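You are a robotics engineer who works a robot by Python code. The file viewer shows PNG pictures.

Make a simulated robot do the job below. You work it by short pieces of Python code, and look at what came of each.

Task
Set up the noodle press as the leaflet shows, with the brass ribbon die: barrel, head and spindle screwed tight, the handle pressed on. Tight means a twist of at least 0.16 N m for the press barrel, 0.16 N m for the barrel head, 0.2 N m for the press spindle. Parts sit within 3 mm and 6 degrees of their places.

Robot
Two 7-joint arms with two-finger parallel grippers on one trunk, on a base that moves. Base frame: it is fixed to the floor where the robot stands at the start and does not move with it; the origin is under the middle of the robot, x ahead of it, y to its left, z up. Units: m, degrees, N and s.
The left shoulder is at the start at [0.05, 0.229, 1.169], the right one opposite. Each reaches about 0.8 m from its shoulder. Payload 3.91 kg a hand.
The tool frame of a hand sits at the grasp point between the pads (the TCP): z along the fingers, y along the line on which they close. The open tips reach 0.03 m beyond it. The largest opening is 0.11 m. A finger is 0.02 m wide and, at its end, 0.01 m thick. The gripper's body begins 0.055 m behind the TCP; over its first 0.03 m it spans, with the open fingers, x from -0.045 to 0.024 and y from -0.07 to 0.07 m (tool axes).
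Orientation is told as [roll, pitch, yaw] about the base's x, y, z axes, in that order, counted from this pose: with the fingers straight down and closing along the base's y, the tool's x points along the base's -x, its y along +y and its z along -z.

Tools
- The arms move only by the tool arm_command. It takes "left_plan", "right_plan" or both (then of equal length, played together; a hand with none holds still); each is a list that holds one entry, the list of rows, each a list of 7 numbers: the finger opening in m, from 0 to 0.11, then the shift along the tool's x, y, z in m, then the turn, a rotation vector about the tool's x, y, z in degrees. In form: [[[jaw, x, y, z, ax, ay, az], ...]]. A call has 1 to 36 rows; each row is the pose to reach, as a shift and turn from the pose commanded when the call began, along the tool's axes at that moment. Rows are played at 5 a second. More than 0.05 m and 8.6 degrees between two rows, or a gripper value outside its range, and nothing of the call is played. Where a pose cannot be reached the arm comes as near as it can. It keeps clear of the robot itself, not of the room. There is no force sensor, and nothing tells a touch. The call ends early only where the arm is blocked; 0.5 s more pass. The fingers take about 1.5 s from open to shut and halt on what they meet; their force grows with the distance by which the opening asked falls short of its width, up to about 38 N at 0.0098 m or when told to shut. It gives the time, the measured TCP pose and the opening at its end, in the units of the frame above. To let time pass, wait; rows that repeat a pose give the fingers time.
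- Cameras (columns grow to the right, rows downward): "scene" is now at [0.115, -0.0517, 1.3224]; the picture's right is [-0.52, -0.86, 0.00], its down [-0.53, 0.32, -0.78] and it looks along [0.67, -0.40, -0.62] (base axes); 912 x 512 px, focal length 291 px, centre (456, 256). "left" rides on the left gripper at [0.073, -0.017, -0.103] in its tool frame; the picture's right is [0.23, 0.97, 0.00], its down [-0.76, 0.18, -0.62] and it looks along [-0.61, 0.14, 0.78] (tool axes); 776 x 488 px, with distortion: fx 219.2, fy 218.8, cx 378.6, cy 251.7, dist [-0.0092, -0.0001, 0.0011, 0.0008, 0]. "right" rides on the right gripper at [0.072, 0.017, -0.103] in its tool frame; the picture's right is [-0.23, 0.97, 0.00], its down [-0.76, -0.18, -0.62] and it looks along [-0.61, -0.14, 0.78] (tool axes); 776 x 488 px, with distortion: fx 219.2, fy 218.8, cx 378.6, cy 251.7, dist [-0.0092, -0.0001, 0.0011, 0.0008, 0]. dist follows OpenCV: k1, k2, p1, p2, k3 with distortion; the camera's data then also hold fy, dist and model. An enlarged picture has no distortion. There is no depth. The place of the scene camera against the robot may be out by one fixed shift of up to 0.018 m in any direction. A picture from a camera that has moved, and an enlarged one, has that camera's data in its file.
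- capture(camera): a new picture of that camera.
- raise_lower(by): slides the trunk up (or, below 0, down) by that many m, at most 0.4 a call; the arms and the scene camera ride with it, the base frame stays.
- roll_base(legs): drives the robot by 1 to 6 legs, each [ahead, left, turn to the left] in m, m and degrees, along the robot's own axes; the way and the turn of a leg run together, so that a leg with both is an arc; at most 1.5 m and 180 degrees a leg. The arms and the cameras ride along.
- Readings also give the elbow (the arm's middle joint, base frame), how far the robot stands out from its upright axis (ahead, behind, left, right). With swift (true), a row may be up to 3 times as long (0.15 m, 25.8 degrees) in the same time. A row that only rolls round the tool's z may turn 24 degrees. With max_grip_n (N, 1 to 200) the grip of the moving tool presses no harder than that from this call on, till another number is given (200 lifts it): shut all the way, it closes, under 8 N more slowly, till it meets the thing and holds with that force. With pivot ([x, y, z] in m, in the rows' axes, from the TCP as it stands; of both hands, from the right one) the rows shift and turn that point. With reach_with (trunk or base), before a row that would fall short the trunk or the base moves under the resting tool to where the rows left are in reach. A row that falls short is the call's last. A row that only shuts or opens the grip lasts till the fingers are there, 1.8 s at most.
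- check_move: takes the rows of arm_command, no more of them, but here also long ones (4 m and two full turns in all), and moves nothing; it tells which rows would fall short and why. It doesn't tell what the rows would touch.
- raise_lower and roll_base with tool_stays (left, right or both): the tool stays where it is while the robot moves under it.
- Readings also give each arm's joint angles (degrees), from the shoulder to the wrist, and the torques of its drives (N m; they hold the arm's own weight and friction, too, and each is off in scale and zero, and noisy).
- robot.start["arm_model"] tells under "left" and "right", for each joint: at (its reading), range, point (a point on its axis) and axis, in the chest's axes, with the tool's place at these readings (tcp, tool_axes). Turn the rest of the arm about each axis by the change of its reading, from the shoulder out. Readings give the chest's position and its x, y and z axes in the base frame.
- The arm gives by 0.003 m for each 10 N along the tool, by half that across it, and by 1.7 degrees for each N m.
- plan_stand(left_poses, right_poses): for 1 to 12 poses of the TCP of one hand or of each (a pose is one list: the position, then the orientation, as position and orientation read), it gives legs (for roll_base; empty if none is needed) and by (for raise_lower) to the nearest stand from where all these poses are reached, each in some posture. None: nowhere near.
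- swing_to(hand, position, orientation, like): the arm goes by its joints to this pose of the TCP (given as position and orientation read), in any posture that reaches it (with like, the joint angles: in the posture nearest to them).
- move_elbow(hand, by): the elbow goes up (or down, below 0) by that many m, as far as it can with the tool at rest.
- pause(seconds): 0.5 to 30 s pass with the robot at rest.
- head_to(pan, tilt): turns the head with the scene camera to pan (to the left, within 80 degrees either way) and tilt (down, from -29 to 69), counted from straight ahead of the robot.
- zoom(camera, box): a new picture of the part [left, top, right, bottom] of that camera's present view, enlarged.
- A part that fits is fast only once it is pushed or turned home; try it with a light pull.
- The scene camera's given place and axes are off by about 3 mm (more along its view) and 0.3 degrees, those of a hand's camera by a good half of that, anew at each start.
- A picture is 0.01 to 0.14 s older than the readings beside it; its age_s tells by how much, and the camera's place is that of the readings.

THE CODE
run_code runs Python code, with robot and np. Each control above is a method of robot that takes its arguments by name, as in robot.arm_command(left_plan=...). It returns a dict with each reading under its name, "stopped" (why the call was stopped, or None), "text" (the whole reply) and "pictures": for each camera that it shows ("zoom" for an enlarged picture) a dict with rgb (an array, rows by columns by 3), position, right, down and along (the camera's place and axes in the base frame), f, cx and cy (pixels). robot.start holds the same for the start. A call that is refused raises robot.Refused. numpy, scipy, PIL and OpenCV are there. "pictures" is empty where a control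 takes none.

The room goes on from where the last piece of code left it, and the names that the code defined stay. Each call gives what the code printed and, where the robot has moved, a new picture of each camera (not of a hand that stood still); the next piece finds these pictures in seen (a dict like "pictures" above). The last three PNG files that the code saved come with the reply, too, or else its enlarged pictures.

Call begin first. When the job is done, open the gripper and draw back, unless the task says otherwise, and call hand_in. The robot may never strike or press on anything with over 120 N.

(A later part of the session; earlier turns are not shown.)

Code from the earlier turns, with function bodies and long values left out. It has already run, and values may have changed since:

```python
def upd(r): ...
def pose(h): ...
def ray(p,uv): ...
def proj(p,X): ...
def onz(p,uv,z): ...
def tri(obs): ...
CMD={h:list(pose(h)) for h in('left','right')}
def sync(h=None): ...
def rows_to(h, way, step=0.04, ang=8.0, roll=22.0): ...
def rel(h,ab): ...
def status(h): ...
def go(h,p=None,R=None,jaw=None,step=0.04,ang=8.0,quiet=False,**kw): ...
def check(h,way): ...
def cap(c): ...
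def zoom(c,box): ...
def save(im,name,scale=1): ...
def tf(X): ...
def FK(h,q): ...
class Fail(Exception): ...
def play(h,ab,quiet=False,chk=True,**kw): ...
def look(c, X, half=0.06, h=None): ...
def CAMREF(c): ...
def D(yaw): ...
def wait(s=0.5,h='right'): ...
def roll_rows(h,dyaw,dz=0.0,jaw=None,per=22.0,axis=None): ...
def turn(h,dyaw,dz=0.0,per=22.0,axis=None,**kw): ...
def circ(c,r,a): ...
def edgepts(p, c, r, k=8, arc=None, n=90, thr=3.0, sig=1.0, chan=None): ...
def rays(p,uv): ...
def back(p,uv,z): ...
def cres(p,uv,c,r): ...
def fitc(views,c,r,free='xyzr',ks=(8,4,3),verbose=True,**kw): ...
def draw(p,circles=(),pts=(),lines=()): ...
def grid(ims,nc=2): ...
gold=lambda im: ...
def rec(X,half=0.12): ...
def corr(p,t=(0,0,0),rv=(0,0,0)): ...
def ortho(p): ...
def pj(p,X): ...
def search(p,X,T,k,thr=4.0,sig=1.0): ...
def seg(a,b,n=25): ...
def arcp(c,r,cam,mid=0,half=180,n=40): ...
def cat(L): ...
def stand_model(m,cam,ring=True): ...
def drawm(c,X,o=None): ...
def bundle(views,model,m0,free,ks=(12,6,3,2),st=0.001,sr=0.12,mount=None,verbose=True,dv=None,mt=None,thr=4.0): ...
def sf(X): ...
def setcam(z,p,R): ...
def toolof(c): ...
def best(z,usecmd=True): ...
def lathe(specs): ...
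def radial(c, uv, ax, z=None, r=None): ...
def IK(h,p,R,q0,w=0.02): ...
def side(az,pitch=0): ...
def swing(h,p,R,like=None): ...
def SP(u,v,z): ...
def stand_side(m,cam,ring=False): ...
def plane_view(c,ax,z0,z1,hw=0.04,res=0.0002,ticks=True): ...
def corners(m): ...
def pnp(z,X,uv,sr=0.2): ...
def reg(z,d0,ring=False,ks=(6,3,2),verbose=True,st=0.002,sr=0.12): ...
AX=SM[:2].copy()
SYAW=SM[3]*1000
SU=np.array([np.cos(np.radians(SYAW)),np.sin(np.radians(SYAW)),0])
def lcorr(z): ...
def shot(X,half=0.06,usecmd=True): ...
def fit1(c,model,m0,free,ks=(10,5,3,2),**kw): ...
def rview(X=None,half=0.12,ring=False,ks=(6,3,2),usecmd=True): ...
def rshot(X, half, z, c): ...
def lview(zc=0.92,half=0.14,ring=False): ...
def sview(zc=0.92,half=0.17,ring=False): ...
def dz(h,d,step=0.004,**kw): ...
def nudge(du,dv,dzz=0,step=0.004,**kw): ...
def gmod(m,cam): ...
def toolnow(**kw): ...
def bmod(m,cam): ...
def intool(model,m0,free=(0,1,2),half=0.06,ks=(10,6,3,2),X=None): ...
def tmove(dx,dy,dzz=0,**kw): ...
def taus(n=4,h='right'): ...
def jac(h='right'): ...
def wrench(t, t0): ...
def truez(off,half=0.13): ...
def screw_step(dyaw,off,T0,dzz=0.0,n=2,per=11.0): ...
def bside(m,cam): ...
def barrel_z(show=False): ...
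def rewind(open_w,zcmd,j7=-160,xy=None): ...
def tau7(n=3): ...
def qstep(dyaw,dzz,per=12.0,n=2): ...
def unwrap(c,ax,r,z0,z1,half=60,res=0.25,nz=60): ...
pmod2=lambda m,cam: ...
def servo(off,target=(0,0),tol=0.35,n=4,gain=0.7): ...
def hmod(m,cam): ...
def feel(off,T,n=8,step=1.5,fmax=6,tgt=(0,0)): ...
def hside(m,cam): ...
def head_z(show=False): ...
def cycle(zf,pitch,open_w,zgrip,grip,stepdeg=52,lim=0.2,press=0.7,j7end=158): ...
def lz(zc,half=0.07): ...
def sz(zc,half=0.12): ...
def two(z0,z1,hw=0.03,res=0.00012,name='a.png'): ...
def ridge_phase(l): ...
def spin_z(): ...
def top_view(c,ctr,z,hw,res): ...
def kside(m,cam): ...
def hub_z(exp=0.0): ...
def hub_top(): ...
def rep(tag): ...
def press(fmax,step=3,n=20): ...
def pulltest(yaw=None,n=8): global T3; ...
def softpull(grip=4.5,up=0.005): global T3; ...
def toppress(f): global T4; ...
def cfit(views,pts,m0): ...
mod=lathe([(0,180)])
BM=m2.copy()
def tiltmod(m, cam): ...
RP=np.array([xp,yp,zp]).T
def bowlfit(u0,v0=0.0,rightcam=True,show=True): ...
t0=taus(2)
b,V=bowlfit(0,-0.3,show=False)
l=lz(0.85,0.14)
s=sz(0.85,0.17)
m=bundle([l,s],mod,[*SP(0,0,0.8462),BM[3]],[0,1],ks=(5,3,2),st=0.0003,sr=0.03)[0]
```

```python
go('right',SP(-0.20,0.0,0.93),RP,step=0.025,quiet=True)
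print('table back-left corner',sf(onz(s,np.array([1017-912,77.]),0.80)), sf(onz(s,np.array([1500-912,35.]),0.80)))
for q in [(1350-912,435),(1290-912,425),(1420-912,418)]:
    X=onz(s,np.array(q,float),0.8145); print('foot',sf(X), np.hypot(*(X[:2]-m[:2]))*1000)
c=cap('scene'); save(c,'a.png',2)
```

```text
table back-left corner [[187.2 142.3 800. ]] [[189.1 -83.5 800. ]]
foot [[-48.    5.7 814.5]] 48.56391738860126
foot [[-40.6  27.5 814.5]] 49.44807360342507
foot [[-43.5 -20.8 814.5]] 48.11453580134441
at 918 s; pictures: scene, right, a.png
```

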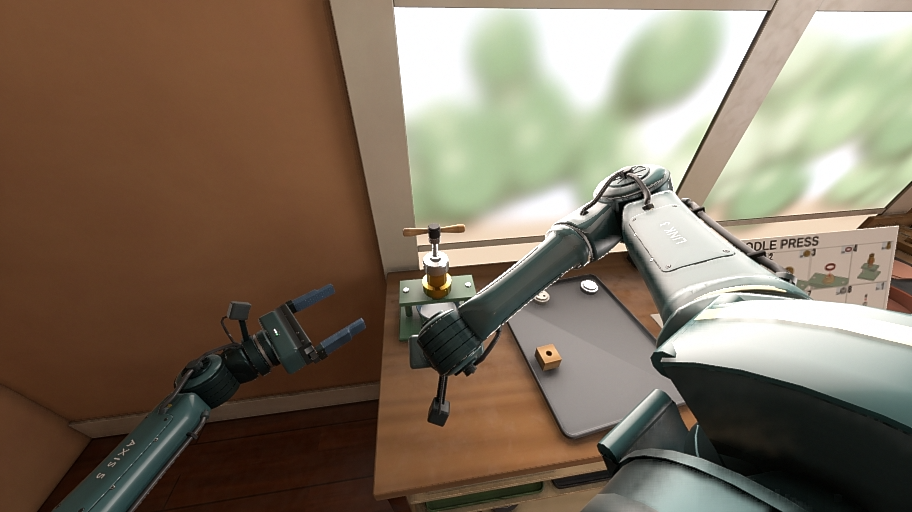

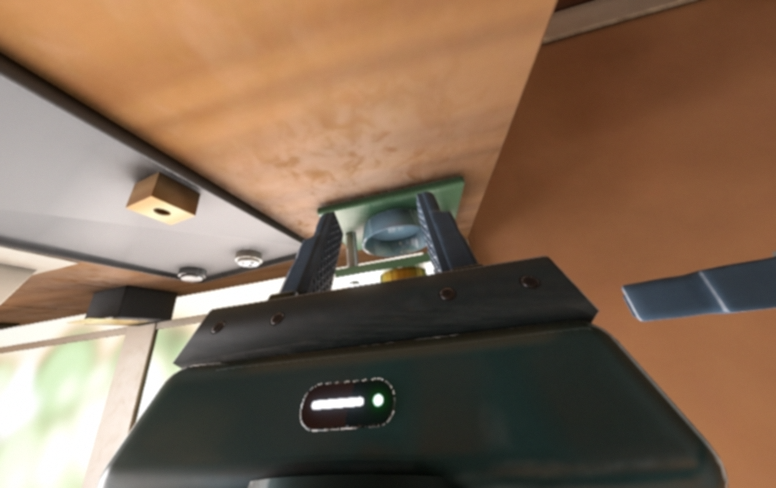

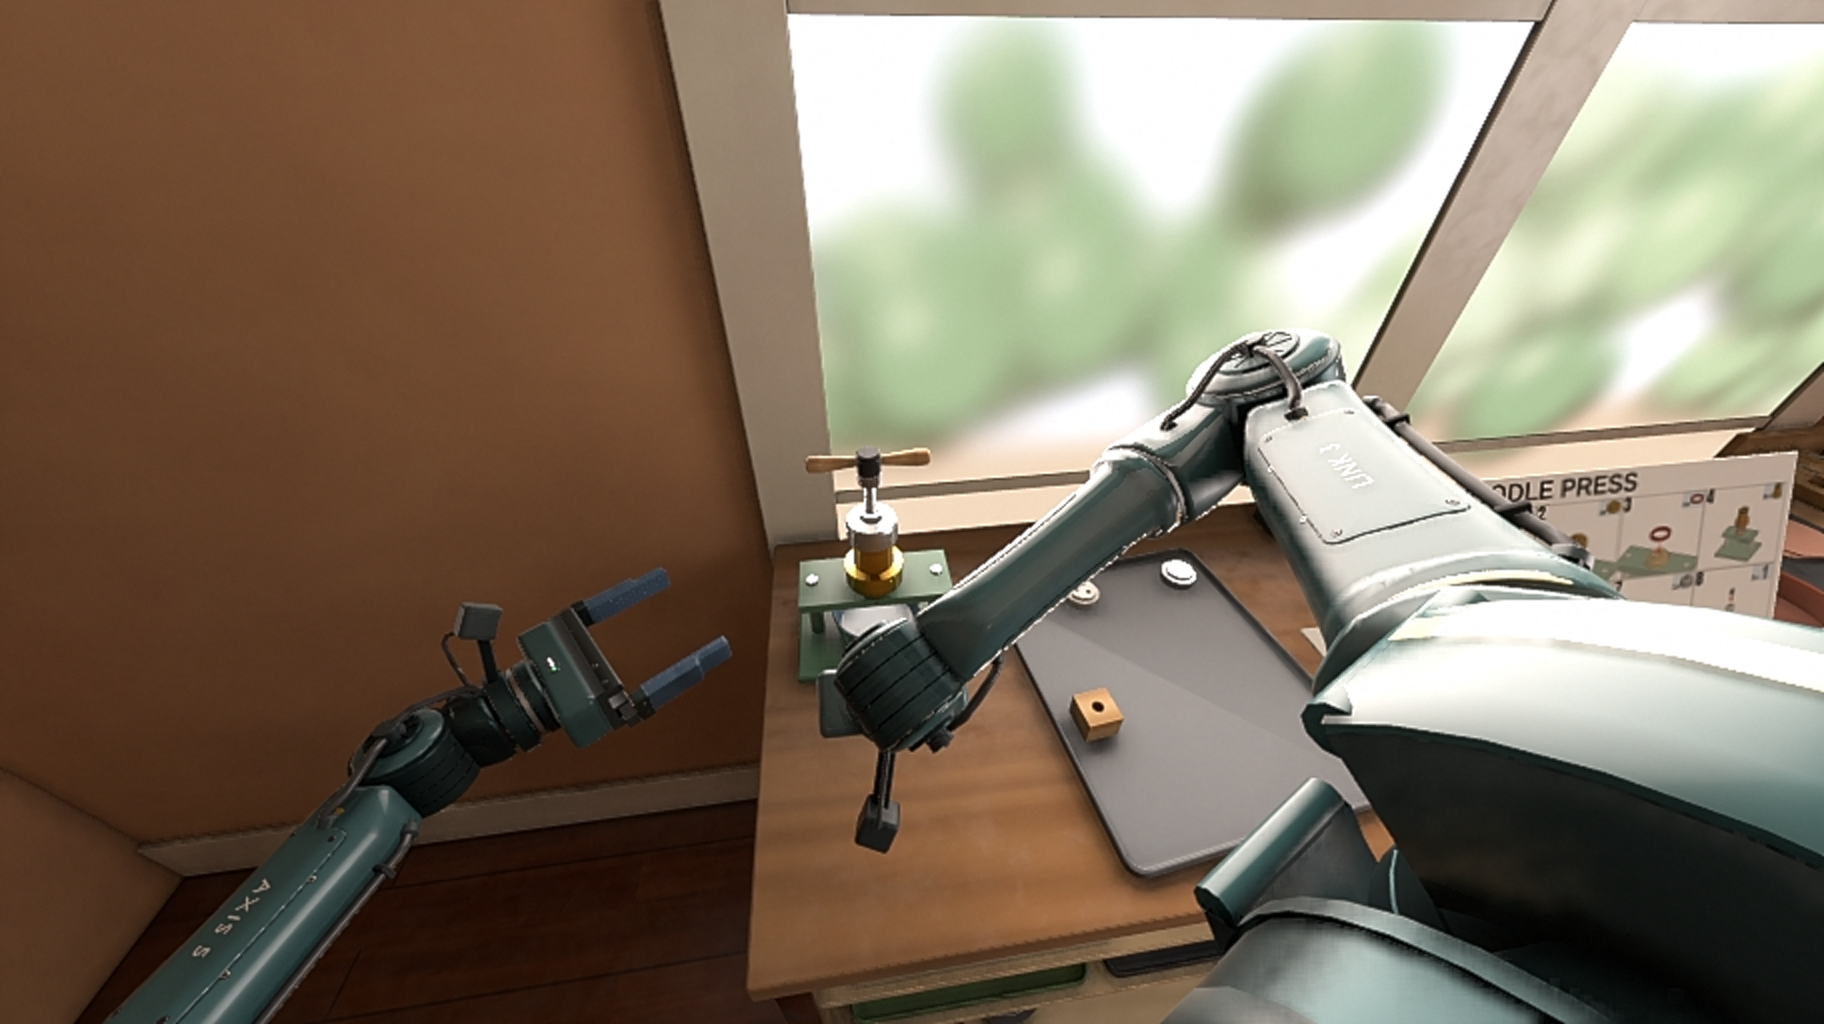

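```python
go('right',SP(-0.14,0.0005,0.853),RP,step=0.015,quiet=True)
go('right',SP(-0.080,0.0008,0.8518),RP,step=0.005,quiet=True)
go('right',SP(-0.0700,0.0008,0.8518),RP,step=0.0015,quiet=True)
def bl(u0):
    l=lz(0.85,0.14)
    def mm_(m,cam):
        a=np.radians(SYAW+np.linspace(95,235,50)); return circ(m[:3],m[3],a),np.stack([-np.sin(a),np.cos(a),0*a],1)
    m=fit1(l,mm_,[*SP(u0/1000,-0.0005,0.8462),BM[3]],[0,1],ks=(4,3,2),verbose=False)
    return sf(m[:3])[0]
b0=bl(0.1); print('start',b0,sf(pose('right')[0]))
t0=taus(3)
for i in range(8):
    nudge(0.6,0,0,quiet=True); w=wrench(taus(2),t0); b=bl(0.5)
    print(i,'bowl',b,'tcp',sf(pose('right')[0]),'cmd',sf(CMD['right'][0])[0,0],'F_u',round(float(w[:3]@SU),2))
    if b[0]-b0[0]>0.6 or w[:3]@SU>4: break
```

```text
start [  0.6  -0.3 846.2] [[-69.3   1.1 851.7]]
0 bowl [  0.7  -0.3 846.2] tcp [[-69.4   1.  851.8]] cmd -69.4 F_u -0.63
1 bowl [  0.8  -0.3 846.2] tcp [[-69.7   0.4 852.5]] cmd -68.8 F_u -0.46
2 bowl [  0.8  -0.3 846.2] tcp [[-69.7   0.4 852.5]] cmd -68.2 F_u 0.35
3 bowl [  1.3   0.1 846.2] tcp [[-69.3   1.4 852.7]] cmd -67.6 F_u 0.02
at 932 s; pictures: scene, right, 3144_zoom.png, 3150_zoom.png, 3152_zoom.png
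```

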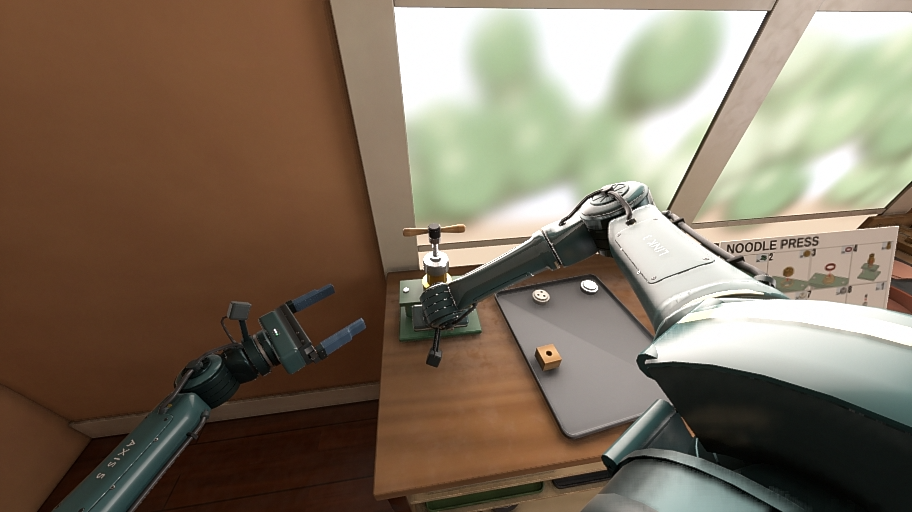

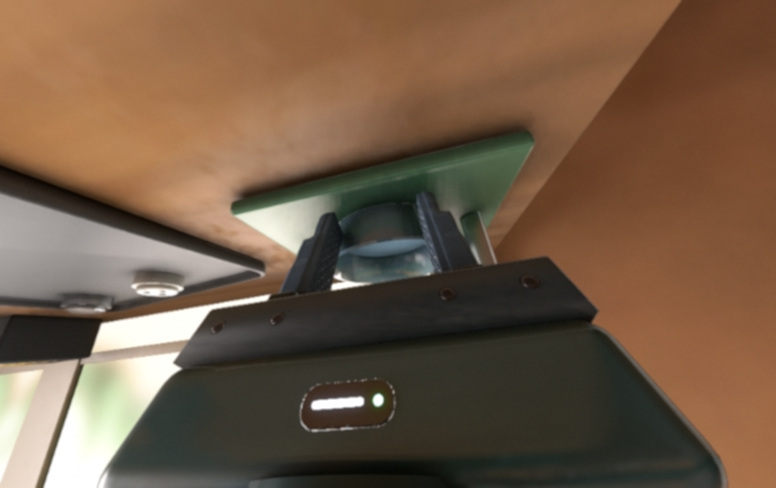

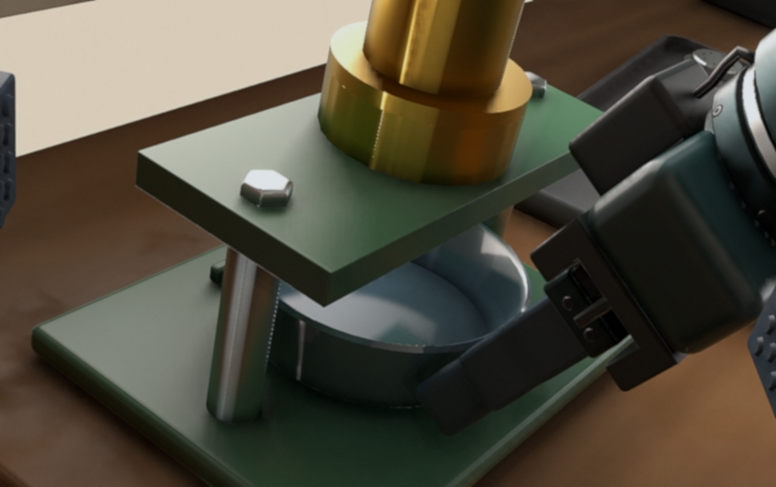

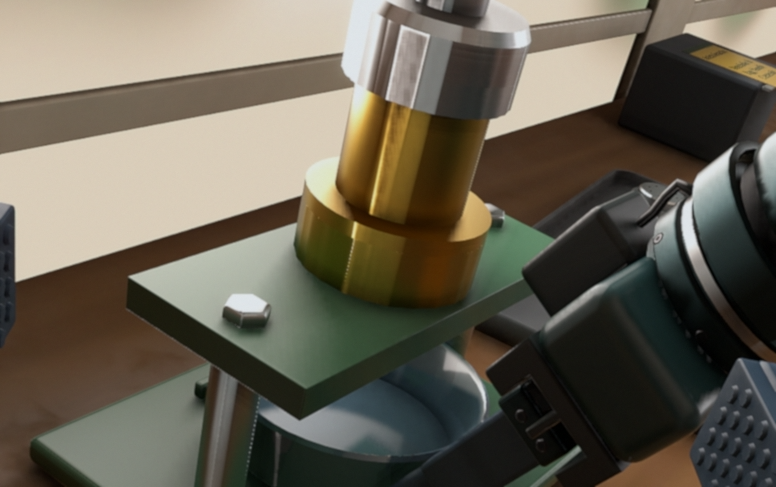

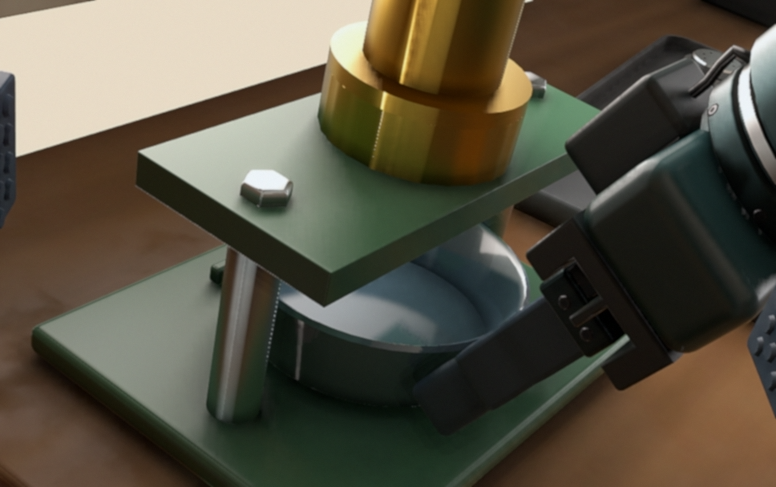

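```python
nudge(-12,0,0.5,step=0.003,quiet=True)
go('right',SP(-0.16,0,0.875),RP,step=0.012,quiet=True)
go('right',SP(-0.20,-0.13,0.97),RP,step=0.025,jaw=0.11,max_grip_n=200)
l=lz(0.85,0.14); s=sz(0.85,0.17)
m=bundle([l,s],mod,[*SP(0.001,0,0.8462),BM[3]],[0,1],ks=(4,3,2),st=0.0003,sr=0.03)[0]
print('bowl',sf(m[:3]))
m3=bundle([l,s],mod,m,[0,1,2],ks=(3,2),st=0.0003,sr=0.03)[0]; print('bowl, z free',sf(m3[:3]))
print('hub top',hub_top(),'spindle',spin_z())
save(grid([draw(l,[m]),draw(s,[m])]),'a.png')
l2=look('left',[*AX,0.95],0.28); s2=look('scene',[*AX,0.95],0.30)
save(grid([l2['rgb'],s2['rgb']]),'b.png')
```

```text
Traceback (most recent call last):
  File "code123", line 3, in <module>
    go('right',SP(-0.20,-0.13,0.97),RP,step=0.025,jaw=0.11,max_grip_n=200)
    ~~^^^^^^^^^^^^^^^^^^^^^^^^^^^^^^^^^^^^^^^^^^^^^^^^^^^^^^^^^^^^^^^^^^^^
  File "code3", line 37, in go
    return play(h,rows_to(h,[(p,R,jaw)],step,ang),quiet,**kw)
  File "code12", line 9, in play
    if 'every row is in reach' not in c['text']: raise Fail('CHECK '+c['text'])
                                                 ^^^^^^^^^^^^^^^^^^^^^^^^^^^^^^
Fail: CHECK right hand would fall short: row 7 (row 7: joint 4 at its end (1 is at the shoulder); short by 0.02 m and 0.0 degrees; the last pose is in reach with the trunk moved by 0.05 m; with reach_with the robot looks for a place from which the rows are in reach)
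at 935 s; pictures: scene, right, left
```

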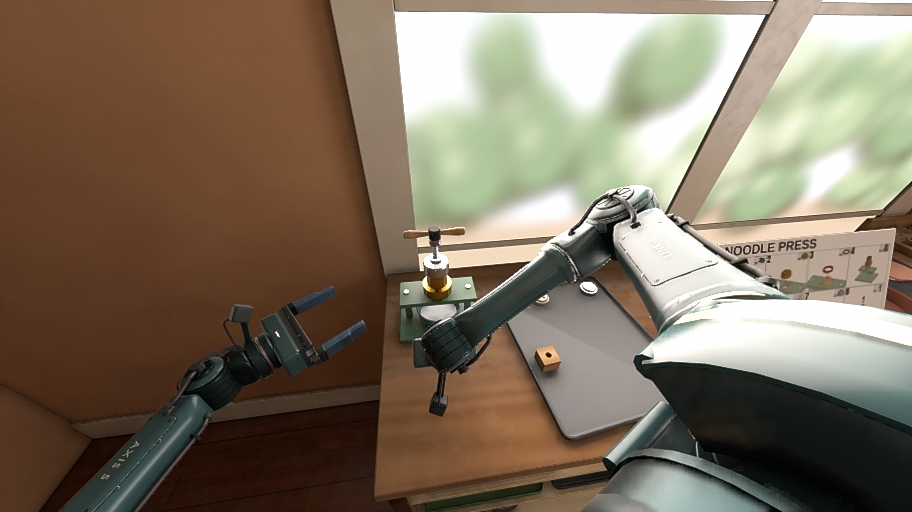

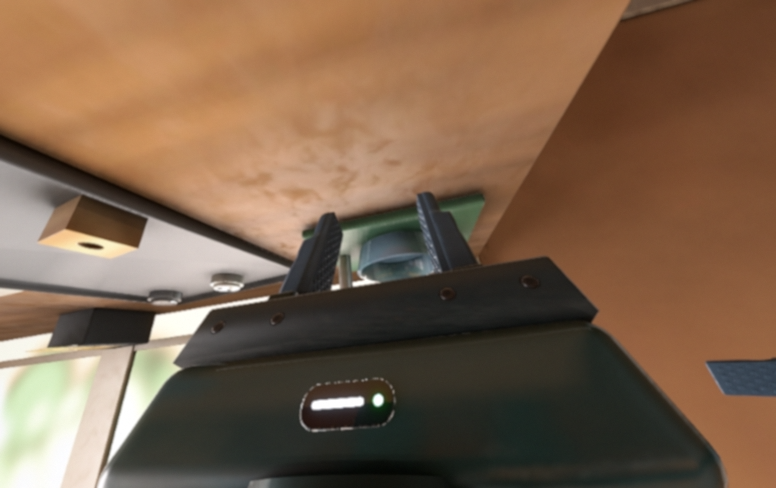

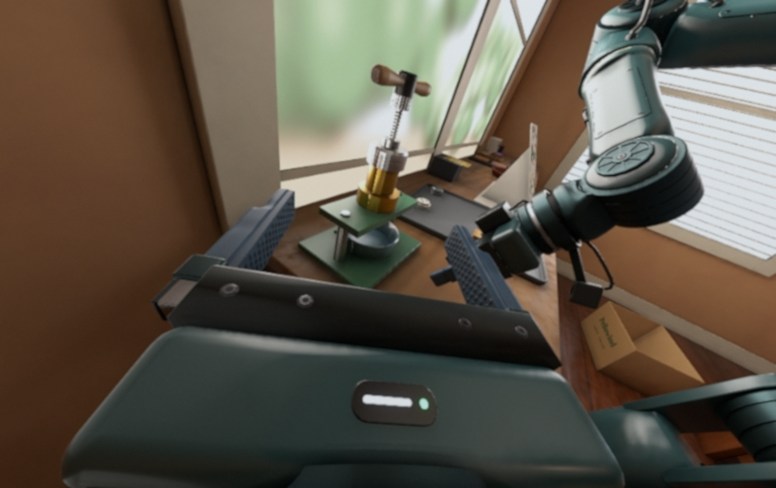

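```python
go('right',SP(-0.17,-0.08,0.94),RP,step=0.02,quiet=True)
go('right',np.array([0.63,-0.36,1.03]),D(SYAW-90),step=0.025,ang=7,jaw=0.11,max_grip_n=200)
l=lz(0.85,0.14); s=sz(0.85,0.17)
m=bundle([l,s],mod,[*SP(0.001,0,0.8462),BM[3]],[0,1],ks=(4,3,2),st=0.0003,sr=0.03)[0]
print('bowl',sf(m[:3]))
m3=bundle([l,s],mod,m,[0,1,2],ks=(3,2),st=0.0003,sr=0.03)[0]; print('bowl, z free',sf(m3[:3]))
print('hub top',hub_top(),'spindle',spin_z())
save(grid([draw(l,[m]),draw(s,[m])]),'a.png')
l2=look('left',[*AX,0.95],0.28); s2=look('scene',[*AX,0.95],0.30)
save(grid([l2['rgb'],s2['rgb']]),'b.png')
```

```text
right t 940.1 pos [ 0.6279 -0.3605  1.0303] ori [0.0, -0.1, -108.7] w 0.1097 err mm [-2.1 -0.5  0.3] deg [-0.1  0.  -0.2] 
   q [99.4, 95.0, -100.3, 114.0, -91.1, 89.5, -45.0] tau [4.6, -1.58, 5.29, 0.39, 0.0, 0.11, 0.07]
m [ 831.28 -169.63  846.2    56.19] n [13, 20] mad px 0.17 
bowl [[  0.6  -0.1 846.2]]
m [ 831.22 -169.52  846.36   56.19] n [14, 20] mad px 0.15 
bowl, z free [[  0.5  -0.  846.4]]
hub top 1075.1 spindle 982.03
at 940 s; pictures: scene, right, left, a.png, b.png
```

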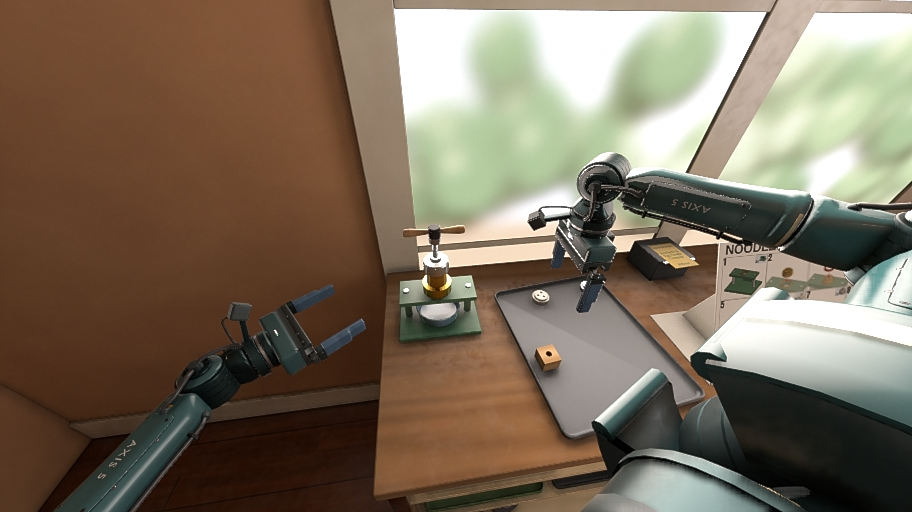

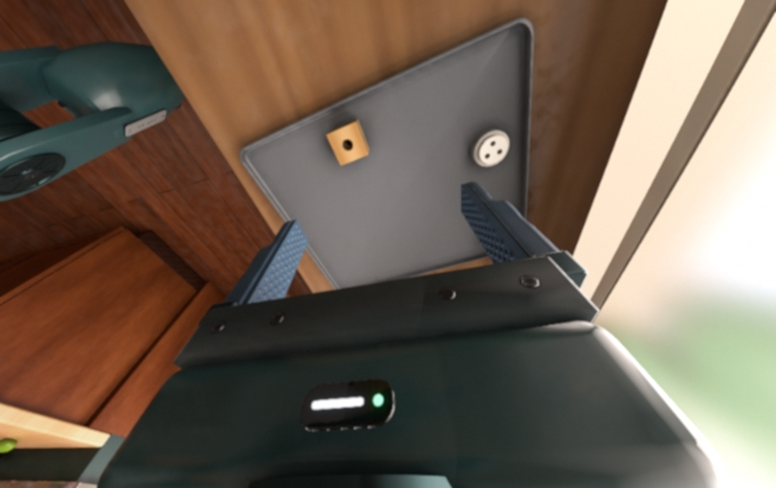

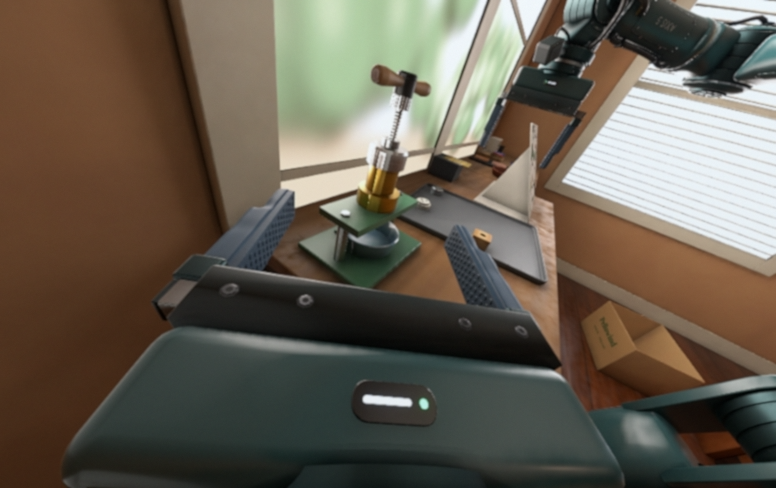

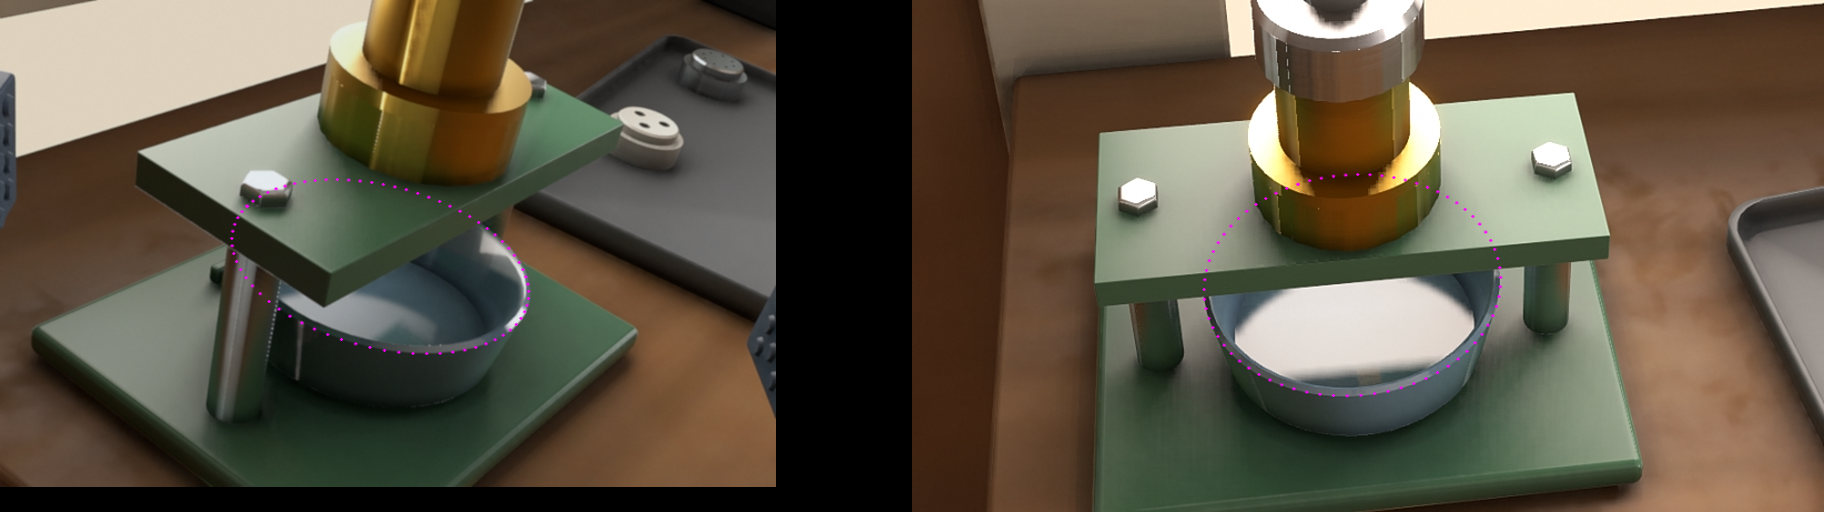

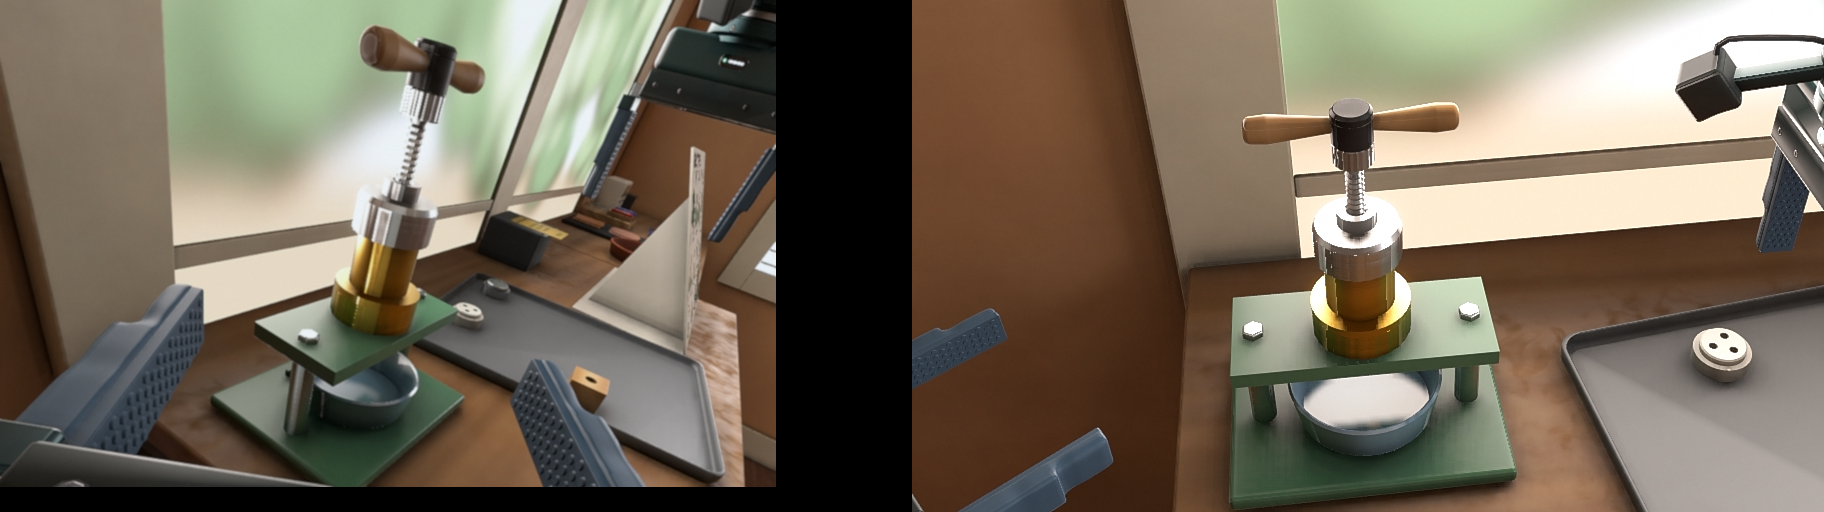

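```python
p,R=CMD['left']
go('left',p-R[:,2]*0.07+np.array([0,0,0.02]),R,step=0.02)
z1=zoom('scene',[620,225,710,290]); 
z2=zoom('scene',[690,220,912,345])
save(grid([z1['rgb'],z2['rgb']]),'a.png')
import glob,os
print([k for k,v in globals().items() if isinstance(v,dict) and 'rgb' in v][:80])
print(sorted(glob.glob('*.png'))[:60])
```

```text
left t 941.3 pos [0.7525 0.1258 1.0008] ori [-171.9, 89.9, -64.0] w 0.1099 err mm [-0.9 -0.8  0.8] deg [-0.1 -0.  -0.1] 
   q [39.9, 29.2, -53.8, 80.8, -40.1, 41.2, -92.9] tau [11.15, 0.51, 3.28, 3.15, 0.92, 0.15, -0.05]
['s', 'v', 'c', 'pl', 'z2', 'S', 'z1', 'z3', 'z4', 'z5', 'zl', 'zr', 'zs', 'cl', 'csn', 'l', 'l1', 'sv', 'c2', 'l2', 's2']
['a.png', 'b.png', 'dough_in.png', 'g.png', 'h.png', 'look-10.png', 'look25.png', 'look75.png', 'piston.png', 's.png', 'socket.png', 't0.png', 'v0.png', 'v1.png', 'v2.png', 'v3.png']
at 941 s; pictures: scene, left, a.png
```

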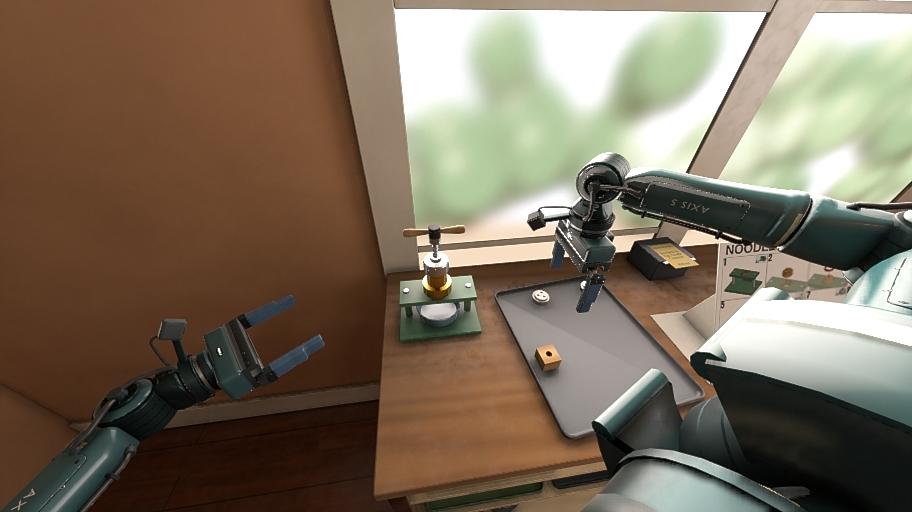

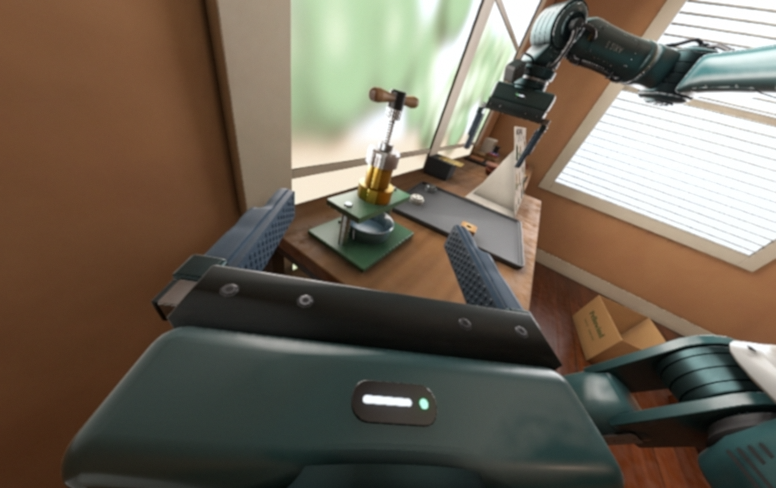

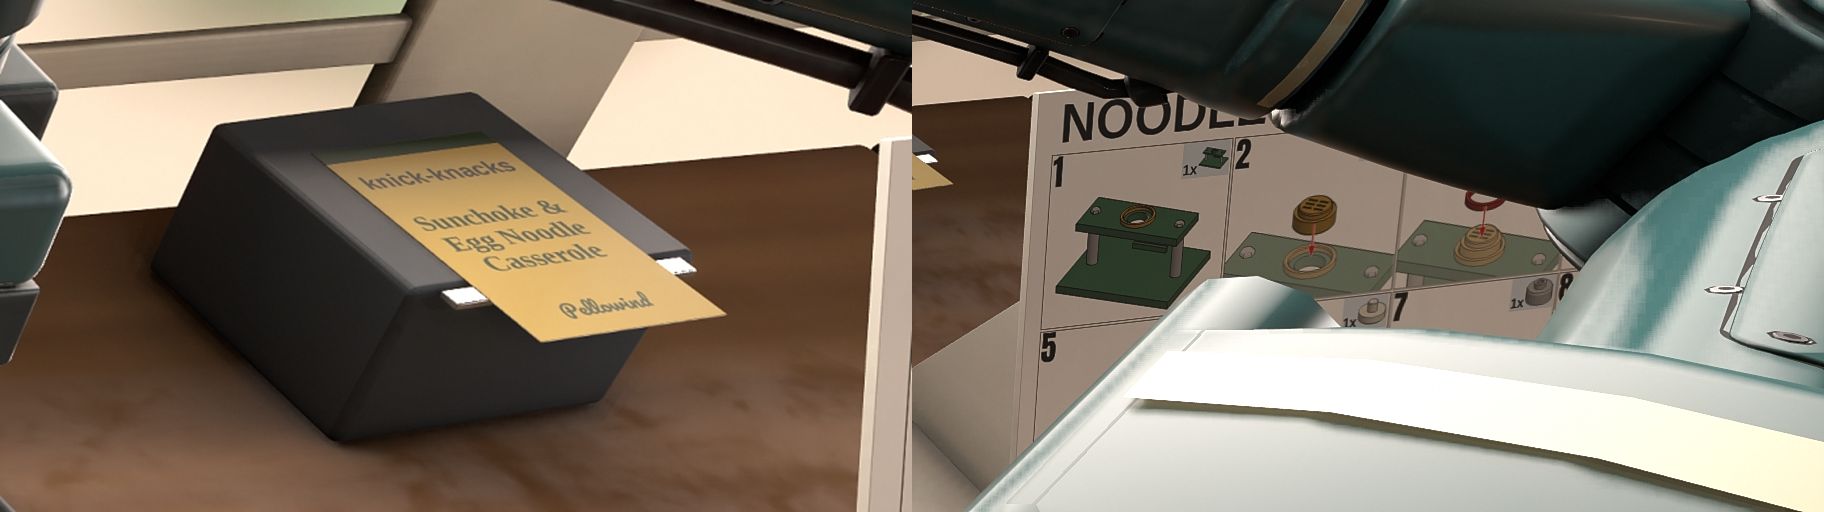

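Request:
hand_in()

```text
Handed in.
```

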